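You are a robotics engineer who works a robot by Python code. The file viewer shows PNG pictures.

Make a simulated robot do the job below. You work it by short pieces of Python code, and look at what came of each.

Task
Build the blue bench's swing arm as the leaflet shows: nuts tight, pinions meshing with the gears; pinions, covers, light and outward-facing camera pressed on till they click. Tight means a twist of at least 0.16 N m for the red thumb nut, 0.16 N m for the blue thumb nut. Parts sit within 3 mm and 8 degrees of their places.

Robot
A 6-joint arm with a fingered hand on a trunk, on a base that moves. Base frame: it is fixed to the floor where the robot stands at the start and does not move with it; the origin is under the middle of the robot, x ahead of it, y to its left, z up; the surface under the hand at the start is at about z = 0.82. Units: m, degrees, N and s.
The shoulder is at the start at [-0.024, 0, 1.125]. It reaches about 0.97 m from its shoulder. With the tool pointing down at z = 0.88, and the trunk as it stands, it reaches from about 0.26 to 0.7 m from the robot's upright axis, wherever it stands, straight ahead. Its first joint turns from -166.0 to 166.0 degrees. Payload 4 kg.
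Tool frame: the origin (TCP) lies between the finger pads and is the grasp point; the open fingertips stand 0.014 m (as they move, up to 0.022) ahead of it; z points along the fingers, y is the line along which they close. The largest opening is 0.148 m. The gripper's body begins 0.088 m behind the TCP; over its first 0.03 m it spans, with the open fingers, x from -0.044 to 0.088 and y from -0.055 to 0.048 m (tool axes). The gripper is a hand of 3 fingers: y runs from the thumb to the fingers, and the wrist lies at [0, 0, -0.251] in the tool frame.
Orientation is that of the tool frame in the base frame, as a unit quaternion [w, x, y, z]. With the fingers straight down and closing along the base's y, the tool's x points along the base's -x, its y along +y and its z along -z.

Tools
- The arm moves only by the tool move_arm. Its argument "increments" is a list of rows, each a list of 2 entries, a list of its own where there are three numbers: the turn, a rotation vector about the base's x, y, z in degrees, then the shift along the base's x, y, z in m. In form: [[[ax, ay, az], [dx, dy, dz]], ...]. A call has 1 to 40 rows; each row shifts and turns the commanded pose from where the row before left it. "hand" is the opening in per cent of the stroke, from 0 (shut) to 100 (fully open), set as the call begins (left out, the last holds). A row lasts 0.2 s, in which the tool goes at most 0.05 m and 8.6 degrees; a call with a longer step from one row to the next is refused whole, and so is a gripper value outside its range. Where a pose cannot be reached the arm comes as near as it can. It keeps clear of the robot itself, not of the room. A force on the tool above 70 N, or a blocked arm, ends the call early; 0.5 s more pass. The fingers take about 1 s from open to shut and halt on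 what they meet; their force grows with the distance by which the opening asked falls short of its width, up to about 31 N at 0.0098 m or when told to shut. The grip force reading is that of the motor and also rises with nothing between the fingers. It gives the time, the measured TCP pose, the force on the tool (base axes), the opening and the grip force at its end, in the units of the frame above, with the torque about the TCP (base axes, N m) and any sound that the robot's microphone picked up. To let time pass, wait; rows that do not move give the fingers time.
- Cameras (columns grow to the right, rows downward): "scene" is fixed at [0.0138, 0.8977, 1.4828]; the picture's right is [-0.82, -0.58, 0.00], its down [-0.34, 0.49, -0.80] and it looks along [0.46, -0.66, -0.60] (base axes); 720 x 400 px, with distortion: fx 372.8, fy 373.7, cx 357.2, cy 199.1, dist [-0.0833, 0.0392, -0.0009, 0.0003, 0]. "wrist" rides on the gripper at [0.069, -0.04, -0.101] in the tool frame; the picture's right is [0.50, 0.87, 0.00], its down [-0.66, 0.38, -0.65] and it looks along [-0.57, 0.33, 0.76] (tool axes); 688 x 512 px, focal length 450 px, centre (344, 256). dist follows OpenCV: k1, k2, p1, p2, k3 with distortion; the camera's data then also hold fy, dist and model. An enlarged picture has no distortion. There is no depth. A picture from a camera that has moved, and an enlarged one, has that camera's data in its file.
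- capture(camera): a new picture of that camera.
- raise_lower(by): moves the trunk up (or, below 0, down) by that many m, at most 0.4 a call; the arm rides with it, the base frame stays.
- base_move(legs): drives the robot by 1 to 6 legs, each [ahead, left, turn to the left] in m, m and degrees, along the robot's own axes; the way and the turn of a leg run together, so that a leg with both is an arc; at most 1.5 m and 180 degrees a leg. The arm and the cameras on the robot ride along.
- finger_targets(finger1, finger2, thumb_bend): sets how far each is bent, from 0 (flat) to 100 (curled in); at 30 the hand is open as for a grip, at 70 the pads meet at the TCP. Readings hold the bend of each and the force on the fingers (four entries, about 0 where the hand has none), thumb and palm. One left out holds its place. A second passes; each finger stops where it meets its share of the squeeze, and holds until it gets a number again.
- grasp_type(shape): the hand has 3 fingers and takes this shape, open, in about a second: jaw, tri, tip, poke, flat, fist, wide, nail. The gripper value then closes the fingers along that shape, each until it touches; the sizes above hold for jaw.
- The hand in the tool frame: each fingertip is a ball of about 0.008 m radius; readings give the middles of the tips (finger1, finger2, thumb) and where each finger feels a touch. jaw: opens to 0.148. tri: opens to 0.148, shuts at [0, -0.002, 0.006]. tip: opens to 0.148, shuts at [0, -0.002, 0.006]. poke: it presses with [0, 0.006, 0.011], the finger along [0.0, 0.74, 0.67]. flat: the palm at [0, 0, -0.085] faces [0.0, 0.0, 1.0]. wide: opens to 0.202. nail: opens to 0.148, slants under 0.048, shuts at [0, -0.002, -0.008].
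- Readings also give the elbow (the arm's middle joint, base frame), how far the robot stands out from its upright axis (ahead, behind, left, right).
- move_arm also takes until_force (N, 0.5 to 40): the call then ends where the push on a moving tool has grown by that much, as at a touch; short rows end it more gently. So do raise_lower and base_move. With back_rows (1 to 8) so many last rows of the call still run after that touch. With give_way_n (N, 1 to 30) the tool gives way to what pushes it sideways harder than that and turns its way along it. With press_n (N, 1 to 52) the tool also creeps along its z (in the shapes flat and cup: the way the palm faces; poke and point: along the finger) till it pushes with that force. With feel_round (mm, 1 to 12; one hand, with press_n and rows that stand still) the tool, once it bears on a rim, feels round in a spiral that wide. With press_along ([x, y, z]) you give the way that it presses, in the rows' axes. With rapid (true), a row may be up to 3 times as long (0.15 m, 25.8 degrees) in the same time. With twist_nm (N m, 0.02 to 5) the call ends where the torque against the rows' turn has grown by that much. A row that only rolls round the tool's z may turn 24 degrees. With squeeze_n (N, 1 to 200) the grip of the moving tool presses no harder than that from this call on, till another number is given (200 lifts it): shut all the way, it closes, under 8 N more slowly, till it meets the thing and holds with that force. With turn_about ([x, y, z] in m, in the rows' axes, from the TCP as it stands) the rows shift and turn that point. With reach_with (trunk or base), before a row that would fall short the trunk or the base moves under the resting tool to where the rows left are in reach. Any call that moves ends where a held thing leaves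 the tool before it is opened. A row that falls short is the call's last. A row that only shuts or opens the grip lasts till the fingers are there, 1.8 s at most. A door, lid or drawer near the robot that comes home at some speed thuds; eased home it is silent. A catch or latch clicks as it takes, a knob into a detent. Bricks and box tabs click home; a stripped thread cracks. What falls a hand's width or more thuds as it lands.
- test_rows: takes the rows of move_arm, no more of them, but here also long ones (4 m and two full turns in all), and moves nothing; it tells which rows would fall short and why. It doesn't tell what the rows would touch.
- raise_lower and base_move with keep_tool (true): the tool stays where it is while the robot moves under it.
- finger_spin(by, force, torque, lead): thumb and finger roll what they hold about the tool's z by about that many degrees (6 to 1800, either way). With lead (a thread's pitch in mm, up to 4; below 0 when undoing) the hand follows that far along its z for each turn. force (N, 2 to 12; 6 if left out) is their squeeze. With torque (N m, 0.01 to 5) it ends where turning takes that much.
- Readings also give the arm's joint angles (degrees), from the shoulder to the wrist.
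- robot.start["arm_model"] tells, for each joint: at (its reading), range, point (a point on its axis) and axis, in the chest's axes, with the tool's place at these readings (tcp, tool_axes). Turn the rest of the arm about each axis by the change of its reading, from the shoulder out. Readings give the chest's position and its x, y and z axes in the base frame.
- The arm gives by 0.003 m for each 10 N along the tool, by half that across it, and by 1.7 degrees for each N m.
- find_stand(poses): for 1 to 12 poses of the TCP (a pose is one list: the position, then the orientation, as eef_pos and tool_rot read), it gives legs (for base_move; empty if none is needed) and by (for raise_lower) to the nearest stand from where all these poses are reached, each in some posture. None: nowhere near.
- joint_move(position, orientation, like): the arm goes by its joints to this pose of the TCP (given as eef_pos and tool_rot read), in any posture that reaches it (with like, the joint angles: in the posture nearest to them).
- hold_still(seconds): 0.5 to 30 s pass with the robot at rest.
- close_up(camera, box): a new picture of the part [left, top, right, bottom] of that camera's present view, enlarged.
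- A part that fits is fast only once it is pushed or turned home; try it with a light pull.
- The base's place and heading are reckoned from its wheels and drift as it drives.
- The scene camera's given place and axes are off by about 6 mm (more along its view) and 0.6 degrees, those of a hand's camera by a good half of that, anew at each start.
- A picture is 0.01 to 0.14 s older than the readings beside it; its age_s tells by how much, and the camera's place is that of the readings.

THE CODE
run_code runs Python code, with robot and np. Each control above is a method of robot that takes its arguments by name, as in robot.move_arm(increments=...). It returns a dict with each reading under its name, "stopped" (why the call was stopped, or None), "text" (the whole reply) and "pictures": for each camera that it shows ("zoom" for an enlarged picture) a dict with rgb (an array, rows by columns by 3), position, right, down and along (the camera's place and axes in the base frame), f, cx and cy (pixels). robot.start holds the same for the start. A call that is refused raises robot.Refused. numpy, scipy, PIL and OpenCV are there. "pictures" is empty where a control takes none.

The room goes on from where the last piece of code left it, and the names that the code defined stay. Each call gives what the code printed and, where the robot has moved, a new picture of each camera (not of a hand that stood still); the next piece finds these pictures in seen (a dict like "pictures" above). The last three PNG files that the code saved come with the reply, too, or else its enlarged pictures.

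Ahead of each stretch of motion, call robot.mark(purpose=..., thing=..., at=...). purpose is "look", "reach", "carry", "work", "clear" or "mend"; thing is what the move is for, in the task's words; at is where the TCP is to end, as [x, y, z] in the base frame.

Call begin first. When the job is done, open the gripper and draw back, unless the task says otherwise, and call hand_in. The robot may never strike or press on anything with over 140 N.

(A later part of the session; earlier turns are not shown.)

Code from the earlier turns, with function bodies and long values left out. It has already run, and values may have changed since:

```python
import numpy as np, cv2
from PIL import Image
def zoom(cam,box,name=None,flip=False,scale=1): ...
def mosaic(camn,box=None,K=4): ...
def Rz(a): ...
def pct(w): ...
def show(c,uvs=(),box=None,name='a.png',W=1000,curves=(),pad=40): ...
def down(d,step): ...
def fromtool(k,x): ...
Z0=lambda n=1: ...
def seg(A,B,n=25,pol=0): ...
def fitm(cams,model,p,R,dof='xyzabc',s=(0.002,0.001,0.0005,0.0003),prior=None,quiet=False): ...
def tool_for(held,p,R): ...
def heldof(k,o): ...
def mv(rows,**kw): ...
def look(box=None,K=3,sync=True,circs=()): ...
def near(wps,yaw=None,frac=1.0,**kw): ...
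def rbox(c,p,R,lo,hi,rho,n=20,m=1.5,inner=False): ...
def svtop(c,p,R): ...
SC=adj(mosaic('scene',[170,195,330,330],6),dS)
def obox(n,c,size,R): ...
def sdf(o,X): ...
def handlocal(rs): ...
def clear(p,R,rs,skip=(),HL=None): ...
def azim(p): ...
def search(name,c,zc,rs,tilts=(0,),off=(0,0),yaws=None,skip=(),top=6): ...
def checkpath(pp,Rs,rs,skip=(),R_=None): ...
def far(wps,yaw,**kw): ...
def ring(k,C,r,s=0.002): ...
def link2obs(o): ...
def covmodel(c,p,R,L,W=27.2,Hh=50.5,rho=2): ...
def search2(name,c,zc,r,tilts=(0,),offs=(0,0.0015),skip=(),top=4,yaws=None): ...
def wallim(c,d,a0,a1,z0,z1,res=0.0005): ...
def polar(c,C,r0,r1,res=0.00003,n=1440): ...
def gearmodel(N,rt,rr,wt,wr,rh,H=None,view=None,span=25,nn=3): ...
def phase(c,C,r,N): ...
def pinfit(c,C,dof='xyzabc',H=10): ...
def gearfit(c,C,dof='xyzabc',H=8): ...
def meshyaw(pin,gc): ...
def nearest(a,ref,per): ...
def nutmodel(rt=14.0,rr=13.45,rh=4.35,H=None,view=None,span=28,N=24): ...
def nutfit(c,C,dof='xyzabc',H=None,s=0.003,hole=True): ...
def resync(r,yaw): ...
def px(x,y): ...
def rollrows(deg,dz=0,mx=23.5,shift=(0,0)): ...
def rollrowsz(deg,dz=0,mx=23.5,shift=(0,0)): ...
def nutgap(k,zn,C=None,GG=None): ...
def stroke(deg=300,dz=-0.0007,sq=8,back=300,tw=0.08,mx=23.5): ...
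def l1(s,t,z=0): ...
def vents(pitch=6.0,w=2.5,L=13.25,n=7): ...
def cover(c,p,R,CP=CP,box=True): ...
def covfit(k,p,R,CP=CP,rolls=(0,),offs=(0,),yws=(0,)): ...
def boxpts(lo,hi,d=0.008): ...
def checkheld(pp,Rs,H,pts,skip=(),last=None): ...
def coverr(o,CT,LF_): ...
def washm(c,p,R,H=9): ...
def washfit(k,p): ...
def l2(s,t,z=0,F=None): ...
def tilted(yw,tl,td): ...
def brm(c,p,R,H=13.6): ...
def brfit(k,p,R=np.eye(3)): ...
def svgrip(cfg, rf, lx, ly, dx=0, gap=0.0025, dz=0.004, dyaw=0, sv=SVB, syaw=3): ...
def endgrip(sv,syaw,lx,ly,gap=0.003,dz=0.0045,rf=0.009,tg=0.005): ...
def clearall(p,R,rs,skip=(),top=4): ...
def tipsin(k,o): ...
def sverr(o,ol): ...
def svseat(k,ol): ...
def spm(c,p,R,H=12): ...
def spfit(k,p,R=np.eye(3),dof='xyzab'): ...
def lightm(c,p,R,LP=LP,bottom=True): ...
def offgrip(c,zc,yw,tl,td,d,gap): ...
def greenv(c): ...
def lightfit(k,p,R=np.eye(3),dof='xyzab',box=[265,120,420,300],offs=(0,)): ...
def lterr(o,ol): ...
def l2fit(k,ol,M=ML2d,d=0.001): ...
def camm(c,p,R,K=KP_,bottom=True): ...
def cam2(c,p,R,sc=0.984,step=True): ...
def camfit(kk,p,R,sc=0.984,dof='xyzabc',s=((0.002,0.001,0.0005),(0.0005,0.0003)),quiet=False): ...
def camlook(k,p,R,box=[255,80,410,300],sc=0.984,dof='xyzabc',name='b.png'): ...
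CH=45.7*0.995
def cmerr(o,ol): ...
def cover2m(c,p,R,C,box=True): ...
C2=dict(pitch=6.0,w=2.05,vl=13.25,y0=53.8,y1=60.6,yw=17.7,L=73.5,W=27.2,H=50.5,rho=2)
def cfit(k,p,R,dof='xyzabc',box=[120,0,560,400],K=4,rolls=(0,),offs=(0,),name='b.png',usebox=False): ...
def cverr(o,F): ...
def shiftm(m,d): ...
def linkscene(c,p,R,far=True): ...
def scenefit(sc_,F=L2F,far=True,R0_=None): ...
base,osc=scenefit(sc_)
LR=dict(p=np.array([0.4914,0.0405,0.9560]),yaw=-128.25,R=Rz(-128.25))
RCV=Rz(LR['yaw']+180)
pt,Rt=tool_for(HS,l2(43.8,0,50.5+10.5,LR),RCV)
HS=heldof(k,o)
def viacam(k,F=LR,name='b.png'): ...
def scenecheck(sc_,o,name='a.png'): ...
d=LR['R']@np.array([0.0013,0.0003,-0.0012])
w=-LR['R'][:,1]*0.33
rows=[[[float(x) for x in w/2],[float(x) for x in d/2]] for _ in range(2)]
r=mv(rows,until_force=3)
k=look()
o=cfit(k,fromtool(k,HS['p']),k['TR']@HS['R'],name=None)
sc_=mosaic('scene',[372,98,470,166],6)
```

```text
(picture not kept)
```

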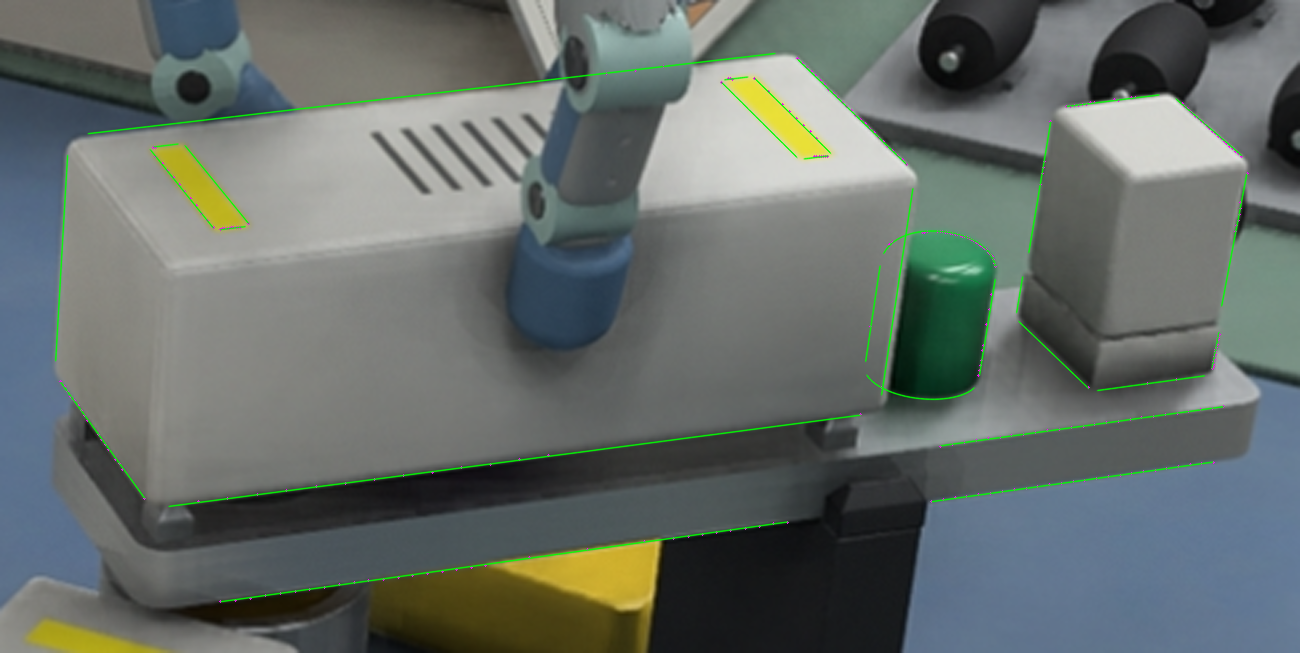

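```python
robot.mark(purpose='work',thing='short cover',at=[float(x) for x in k['Tp']-[0,0,0.0075]])
r=mv(down(0.0105,0.0012),until_force=6);print(r['stopped'])
k=look()
o=cfit(k,fromtool(k,HS['p']),k['TR']@HS['R'],name=None);cverr(o,LR)
sc_=mosaic('scene',[372,98,470,166],6);oc,ol_=scenecheck(sc_,o,name=None)
Image.fromarray(cv2.resize(sc_['rgb'],None,fx=1.8,fy=1.8,interpolation=cv2.INTER_CUBIC)).save('a.png')
```

```text
t 568.2 F [-0.1, -0.6, 1.1] M [0.0, -0.01, 0.07] op 0.0686 g 16.4 ff [10.9, 11.4, 21.5, 0.1] q [30, 13, 115, 6, 46, 5] ['heard: snap', "stopped in row 9: the force on the tool changed by as much as was asked; the commanded pose now lies on the row's line, as far along as the tool got"]
  aim [ 0.4759 -0.0042  0.9957] -128.95 | meas [ 0.4752 -0.0045  0.9987] d mm [-0.7 -0.3  3. ] yaw -128.93 tilt [-0.76  0.98]
stopped in row 9: the force on the tool changed by as much as was asked; the commanded pose now lies on the row's line, as far along as the tool got
locate w182 leaf 0 shift [0. 0. 0.] [0. 0. 0.] rms 0.00 TCP [ 0.47518 -0.00449  0.9987 ] tilt [-0.76  0.98] yaw -128.93
  actual-command mm [0. 0. 0.]
fit p [0.46366 0.00651 1.0067 ] yaw 52.03 zaxis deg [0.02 0.04] inl 252 / 278 rms 0.025 sd [0.03 0.06 0.09 2.05 2.54 0.84]
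  in tool [  1.36 -16.04  -7.66] axis in tool [ 0.32 -1.22] [(70, 0.01), (70, -0.01), (21, 0.02), (21, -0.04), (12, 0.01), (0, None), (7, 0.02), (3, -0.04), (12, 0.06), (12, -0.02), (12, 0.04), (12, -0.02)]
  cover bottom error hub/mid/far (s,t,z) [[0.11, -1.06, 0.15], [0.11, -0.73, 0.2], [0.11, -0.4, 0.25]] yaw 0.28 tilt [-0.04 -0.01]
fit p [0.49144 0.04241 0.95729] yaw -127.38 zaxis deg [0. 0.] inl 179 / 370 rms 0.083 sd [0.09 0.07 0.74]
fit p [0.46444 0.0083  1.00799] yaw 52.16 zaxis deg [0.02 0.04] inl 103 / 246 rms 0.060 sd [0.07 0.06 1.65]
{0: (9, -0.05), 1: (0, -0.48), 2: (0, -0.33), 3: (10, 0.0), 4: (0, -0.54), 5: (0, -0.83), 6: (10, 0.07), 7: (1, 0.39), 8: (11, -0.03), 9: (0, 0.41), 10: (25, 0.01), 11: (23, -0.06), 12: (14, -0.07), 13: (0, 0.69)}
  cover bottom error hub/mid/far (s,t,z) [[-0.26, -0.19, 0.15], [-0.27, -0.73, 0.2], [-0.27, -1.28, 0.25]] yaw -0.46 tilt [-0.04 -0.01]
at 568 s; pictures: scene, wrist, t.png, a.png
```

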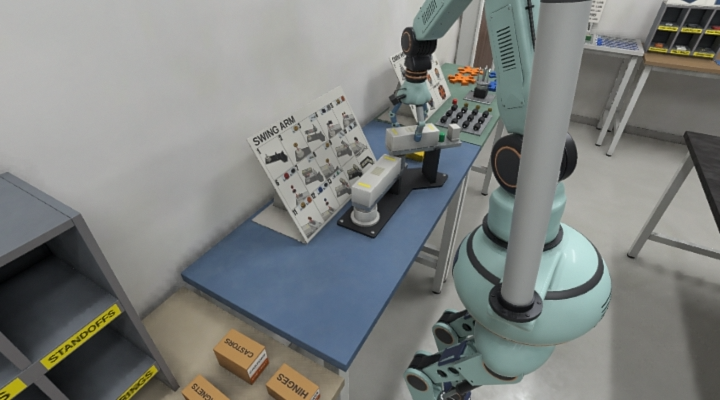

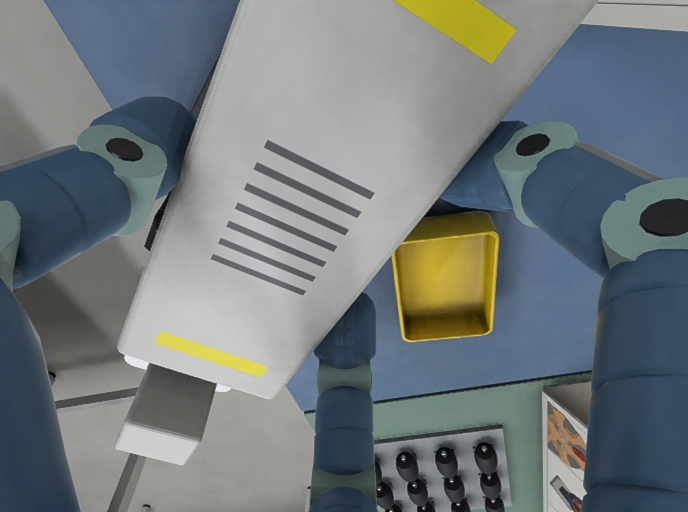

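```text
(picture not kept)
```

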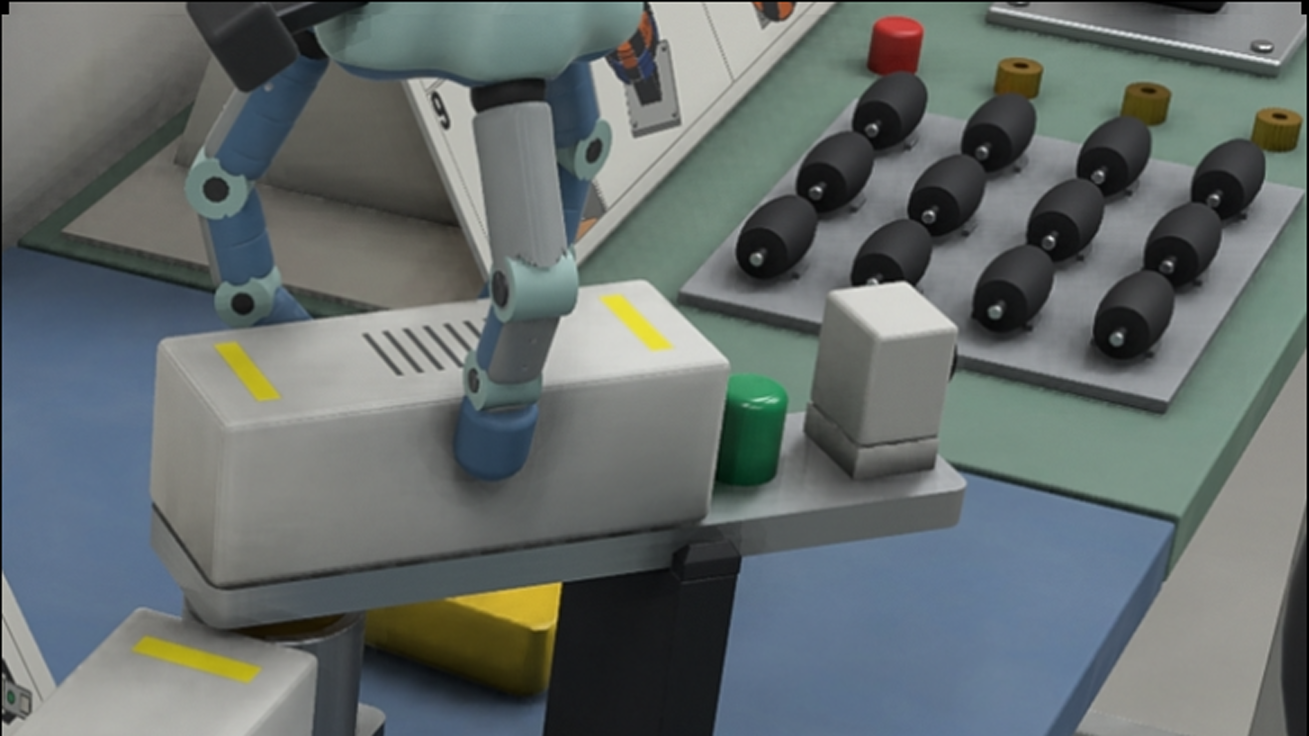

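```python
HS=heldof(k,o)
r=mv(down(-0.003,0.001)+Z0(3));print(r['stopped'])
k=look()
o=cfit(k,fromtool(k,HS['p']),k['TR']@HS['R'],name=None);cverr(o,LR)
sc2=mosaic('scene',[372,98,470,166],6)
Image.fromarray(cv2.resize(sc2['rgb'],None,fx=1.8,fy=1.8,interpolation=cv2.INTER_CUBIC)).save('a.png')
```

```text
t 569.4 F [-0.5, 0.6, -5.7] M [0.0, -0.07, 0.04] op 0.0686 g 16.2 ff [11.0, 10.7, 21.7, 0.0] q [31, 13, 116, 6, 46, 5] ['mean force: [0.87, -0.03, -5.15]']
  aim [ 0.4752 -0.0045  1.0017] -128.93 | meas [ 0.4757 -0.0054  1.0006] d mm [ 0.5 -0.9 -1.1] yaw -129.01 tilt [-0.67  0.9 ]
None
locate w183 leaf 0 shift [0. 0. 0.] [0. 0. 0.] rms 0.00 TCP [ 0.47572 -0.00543  1.00056] tilt [-0.67  0.9 ] yaw -129.01
  actual-command mm [ 0.5 -0.9 -1.1]
fit p [0.46414 0.00559 1.00812] yaw 51.85 zaxis deg [-0.23 -0.18] inl 254 / 278 rms 0.027 sd [0.03 0.06 0.09 2.08 2.57 0.84]
  in tool [  1.3  -16.07  -7.25] axis in tool [-0.01 -1.15] [(70, 0.01), (70, -0.01), (21, 0.02), (21, -0.04), (12, 0.01), (0, None), (8, 0.01), (4, -0.05), (12, 0.06), (12, -0.02), (12, 0.04), (12, -0.02)]
  cover bottom error hub/mid/far (s,t,z) [[0.25, 0.15, 1.95], [0.25, 0.27, 1.62], [0.25, 0.38, 1.29]] yaw 0.1 tilt [ 0.28 -0.07]
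at 569 s; pictures: scene, wrist, t.png, a.png
```

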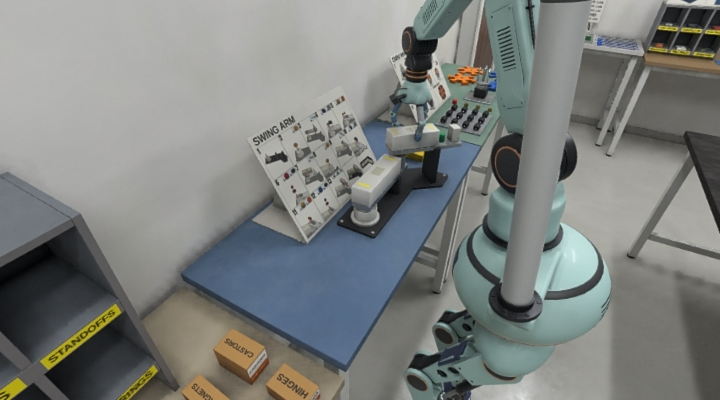

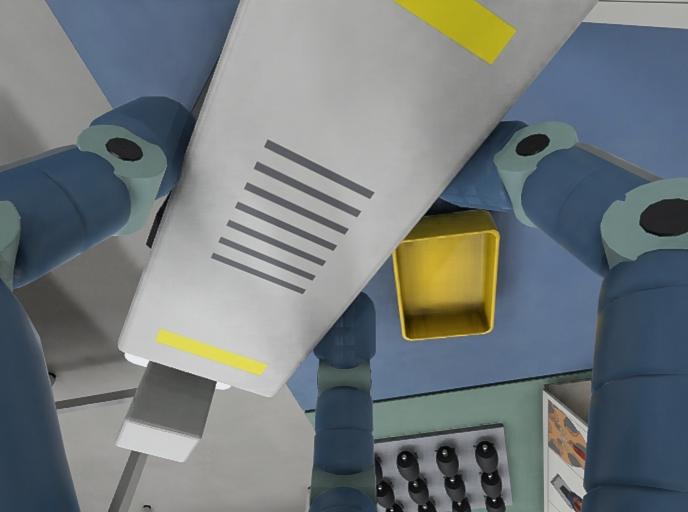

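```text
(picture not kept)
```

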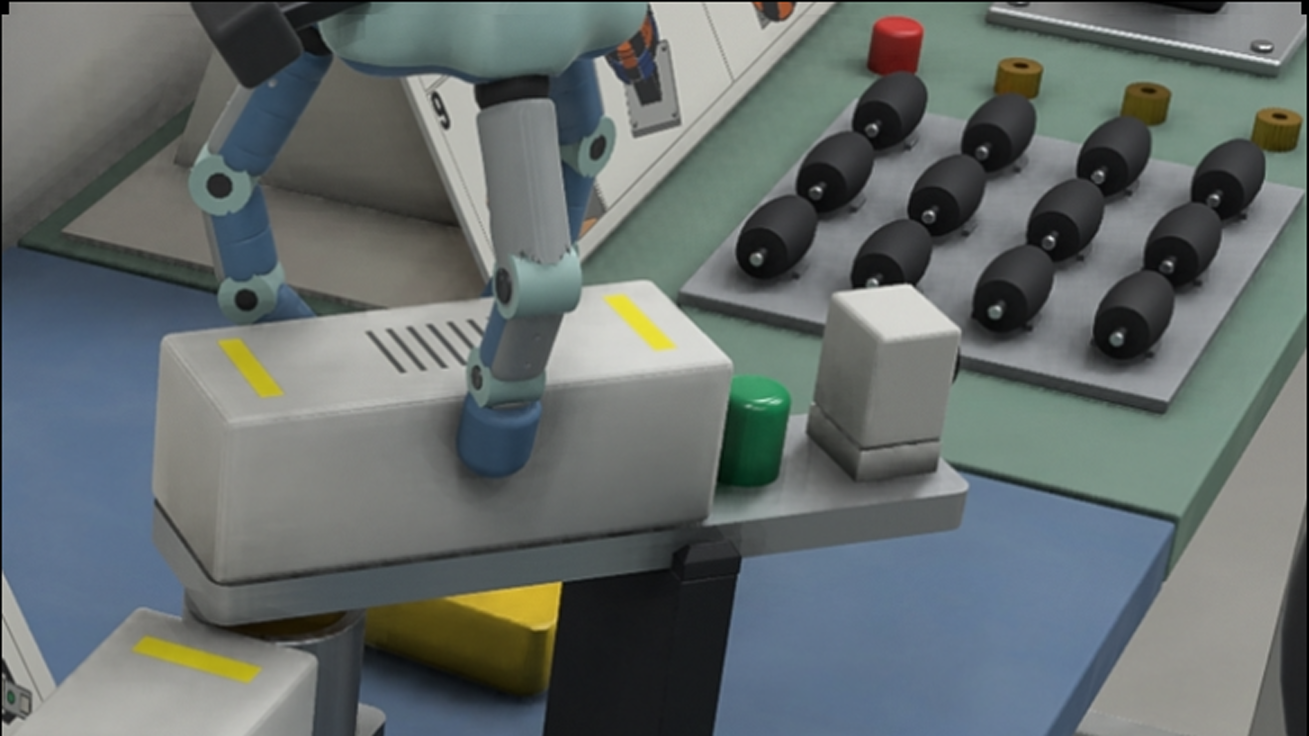

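```python
r=mv(down(0.0026,0.0013)+Z0(1));print(r['wrist_force'])
obox('cover2',l2(43.8,0,25.25,LR),[0.147,0.0552,0.0505],LR['R'])
robot.mark(purpose='clear',thing='short cover',at=[0.44,0.05,1.12])
r=mv(Z0(3)+[[[0,0,0],[0,0,0.005]],[[0,0,0],[0,0,0.012]],[[0,0,0],[0,0,0.02]],[[0,0,0],[-0.004,0.006,0.027]],[[0,0,0],[-0.010,0.014,0.027]],[[0,0,0],[-0.012,0.018,0.018]],[[0,0,0],[-0.008,0.012,0.008]],[[0,0,0],[-0.002,0.004,0.002]]],hand=pct(0.096),squeeze_n=200)
k=look()
sc2=mosaic('scene',[325,100,480,245],6);Image.fromarray(sc2['rgb']).save('a.png')
Image.fromarray(cv2.resize(k['rgb'],None,fx=0.55,fy=0.55,interpolation=cv2.INTER_AREA)).save('b.png')
```

```text
t 570.1 F [2.6, 0.5, 1.2] M [0.05, 0.03, -0.01] op 0.0686 g 16.2 ff [11.2, 11.3, 21.4, 0.0] q [31, 13, 116, 6, 46, 5] []
  aim [ 0.4757 -0.0054  0.998 ] -129.01 | meas [ 0.4752 -0.0042  0.9978] d mm [-0.6  1.2 -0.1] yaw -129.01 tilt [-0.67  0.9 ]
[2.6, 0.5, 1.2]
t 573.6 F [0.2, -0.2, 0.1] M [-0.01, 0.06, -0.01] op 0.0972 g 0.1 ff [0.1, 0.1, 0.0, 0.0] q [27, -5, 116, 4, 63, 10] []
  aim [0.4396 0.0489 1.1169] -129.01 | meas [0.4376 0.0495 1.1196] d mm [-1.9  0.6  2.6] yaw -129.01 tilt [-0.69  0.84]
locate w184 leaf 8 shift [-0.29  0.01 -0.31] [-0.    0.02  0.  ] rms 0.22 TCP [0.43732 0.04953 1.11924] tilt [-0.72  0.84] yaw -129.01
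  actual-command mm [-2.   0.3  1.5]
at 574 s; pictures: scene, wrist, t.png, a.png, b.png
```

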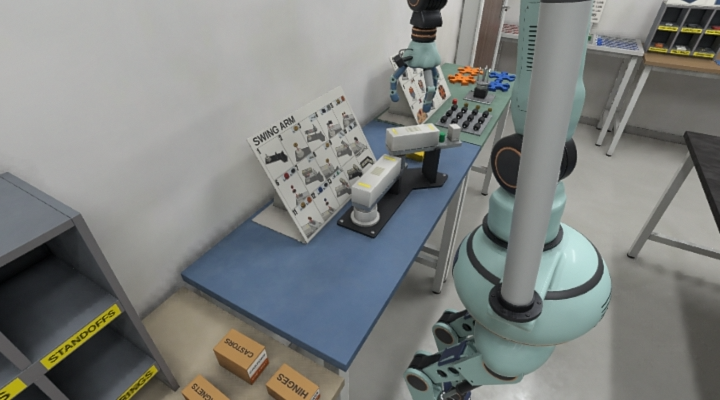

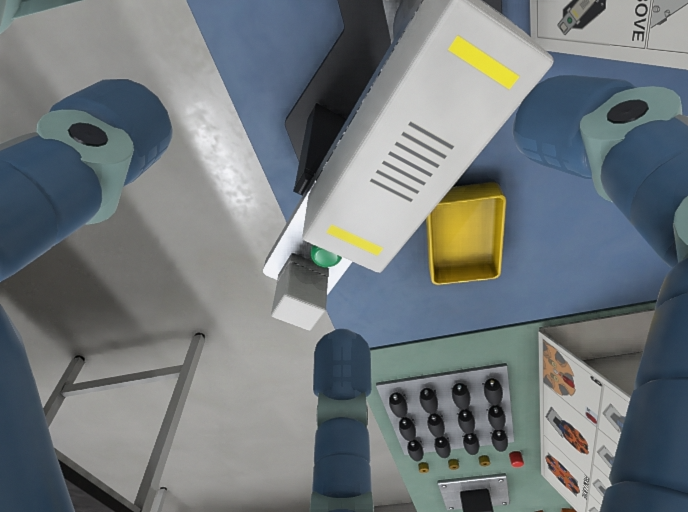

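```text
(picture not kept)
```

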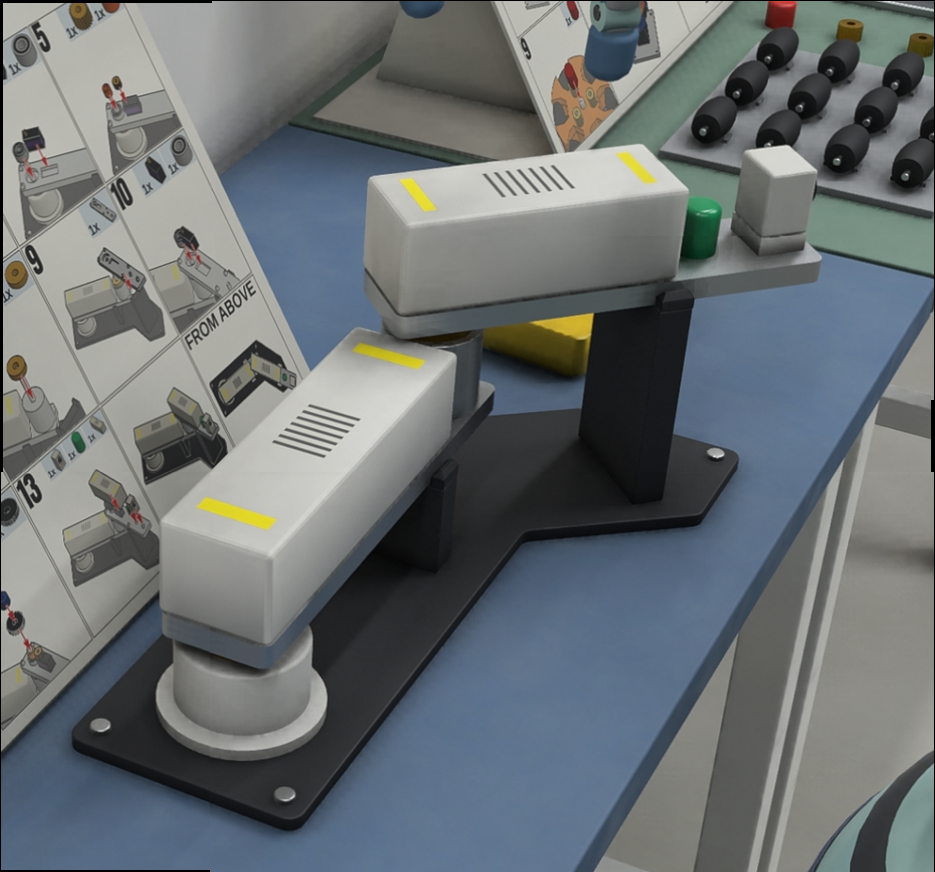

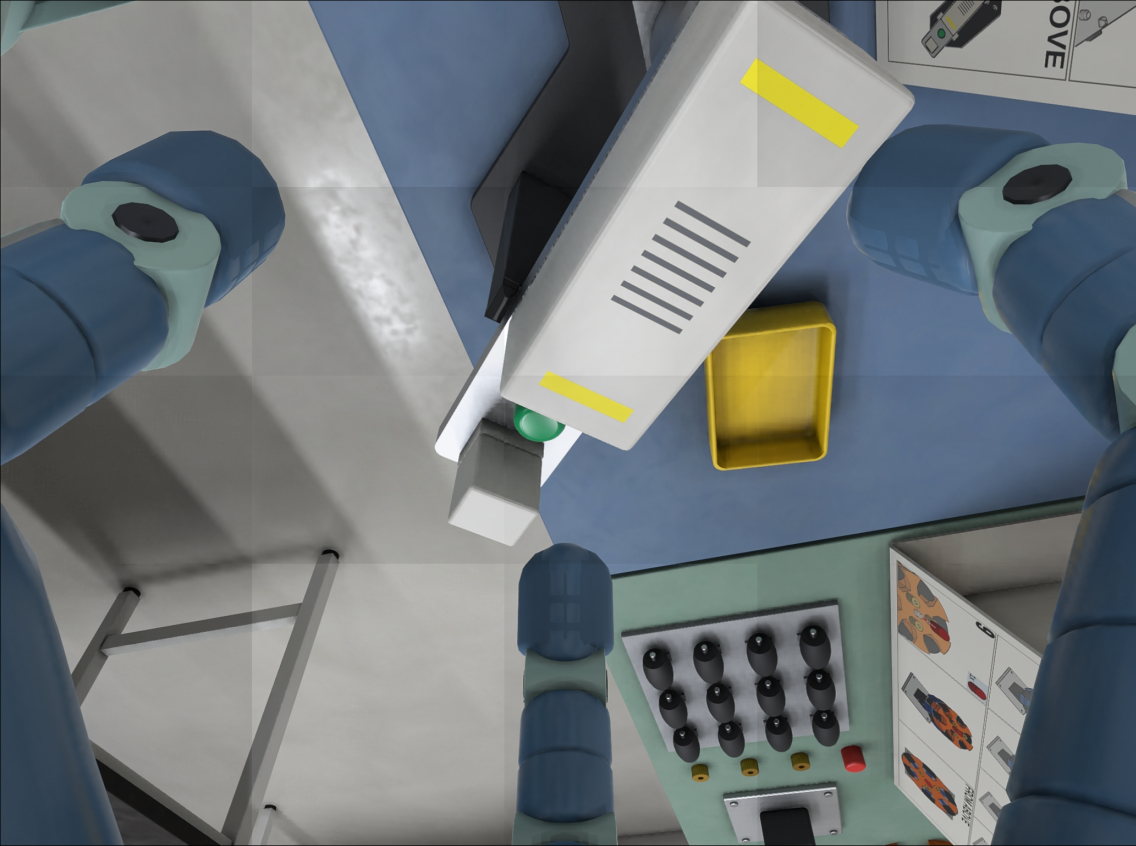

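```python
o=cfit(k,l2(43.8,0,50.5,LR),Rz(LR['yaw']+180),box=[290,0,560,290],K=5,name=None);cverr(o,LR)
sc3=mosaic('scene',[372,98,470,166],6);oc,ol_=scenecheck(sc3,o,name=None)
a=zoom('scene',[380,118,470,168])['rgb'];b=zoom('scene',[335,150,435,240])['rgb']
Image.fromarray(cv2.resize(np.ascontiguousarray(a),None,fx=1.6,fy=1.6,interpolation=cv2.INTER_CUBIC)).save('a.png')
full=mosaic('scene',[170,70,520,380],3);Image.fromarray(full['rgb']).save('b.png')
s0=robot.start['pictures']['scene']['rgb'];s1=robot.capture(camera='scene')['pictures']['scene']['rgb']
Image.fromarray(np.vstack([s0,s1])).save('c.png')
```

```text
fit p [0.46386 0.00653 1.00697] yaw 51.76 zaxis deg [0.19 0.09] inl 278 / 278 rms 0.028 sd [0.03 0.11 0.2  2.44 2.88 0.91]
  in tool [-17.11  49.8  111.29] axis in tool [ 0.39 -1.  ] [(70, 0.01), (70, -0.0), (21, 0.04), (21, -0.04), (12, 0.04), (12, -0.03), (12, 0.01), (12, -0.07), (12, 0.04), (12, -0.04), (12, 0.02), (12, -0.02)]
  cover bottom error hub/mid/far (s,t,z) [[0.1, -0.7, 0.25], [0.1, -0.68, 0.47], [0.1, -0.66, 0.69]] yaw 0.01 tilt [-0.19  0.09]
fit p [0.49116 0.0422  0.95729] yaw -127.58 zaxis deg [0. 0.] inl 190 / 370 rms 0.079 sd [0.09 0.07 0.71]
fit p [0.46398 0.00852 1.00827] yaw 51.86 zaxis deg [0.19 0.09] inl 83 / 246 rms 0.078 sd [0.07 0.06 1.53]
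{0: (8, -0.08), 1: (0, -0.44), 2: (1, -0.22), 3: (10, 0.08), 4: (4, -0.17), 5: (0, -0.41), 6: (10, -0.03), 7: (1, 0.28), 8: (16, 0.11), 9: (0, 0.67), 10: (11, -0.16), 11: (21, -0.0), 12: (1, -0.27), 13: (0, 0.6)}
  cover bottom error hub/mid/far (s,t,z) [[-0.36, -0.43, 0.25], [-0.37, -1.09, 0.47], [-0.37, -1.74, 0.69]] yaw -0.56 tilt [-0.19  0.09]
at 574 s; pictures: a.png, b.png, c.png
```

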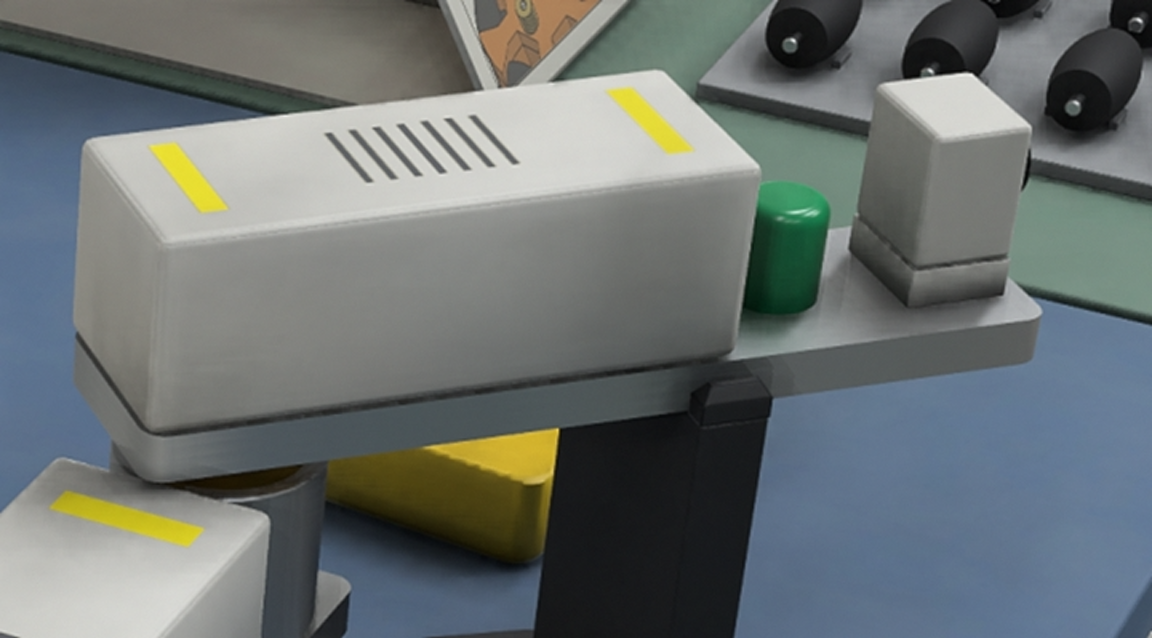

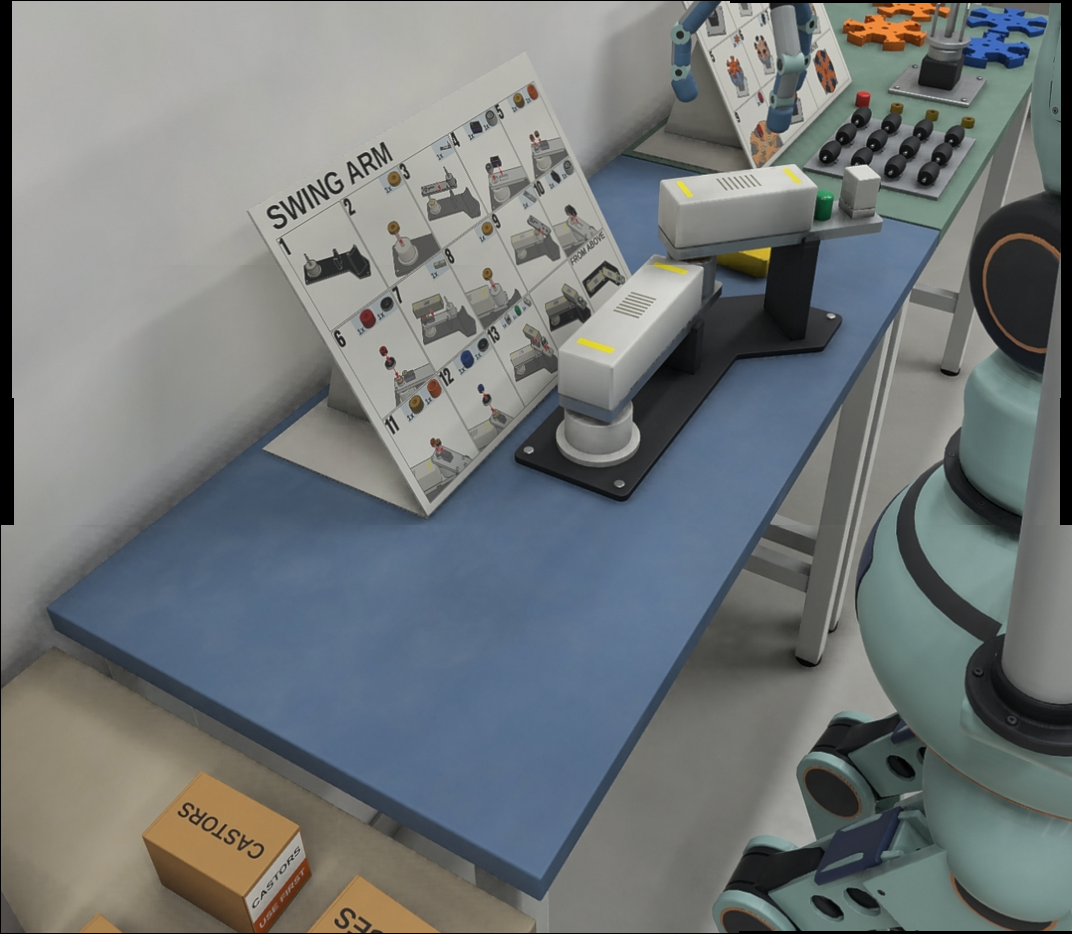

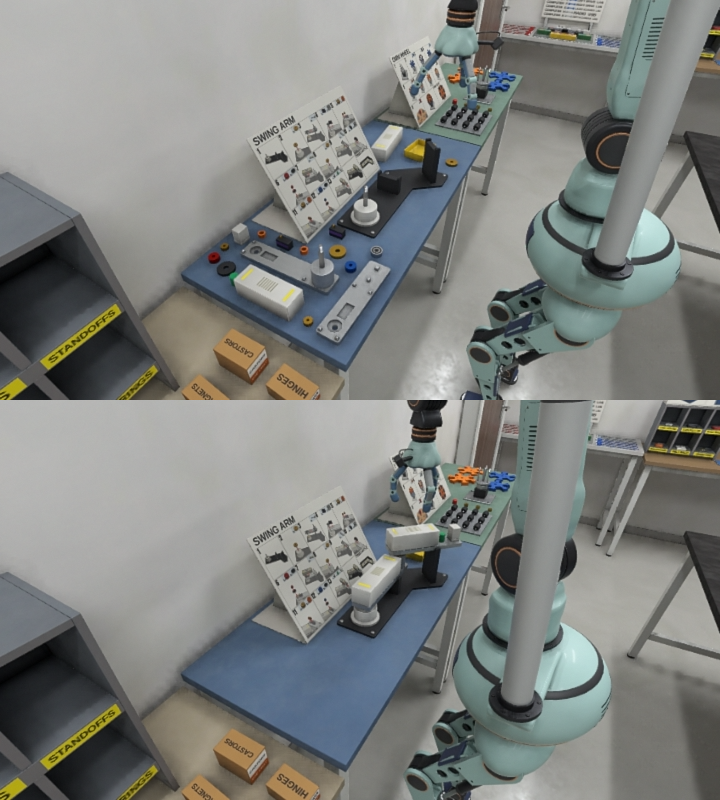

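Request:
hand_in()

```text
Handed in.
```

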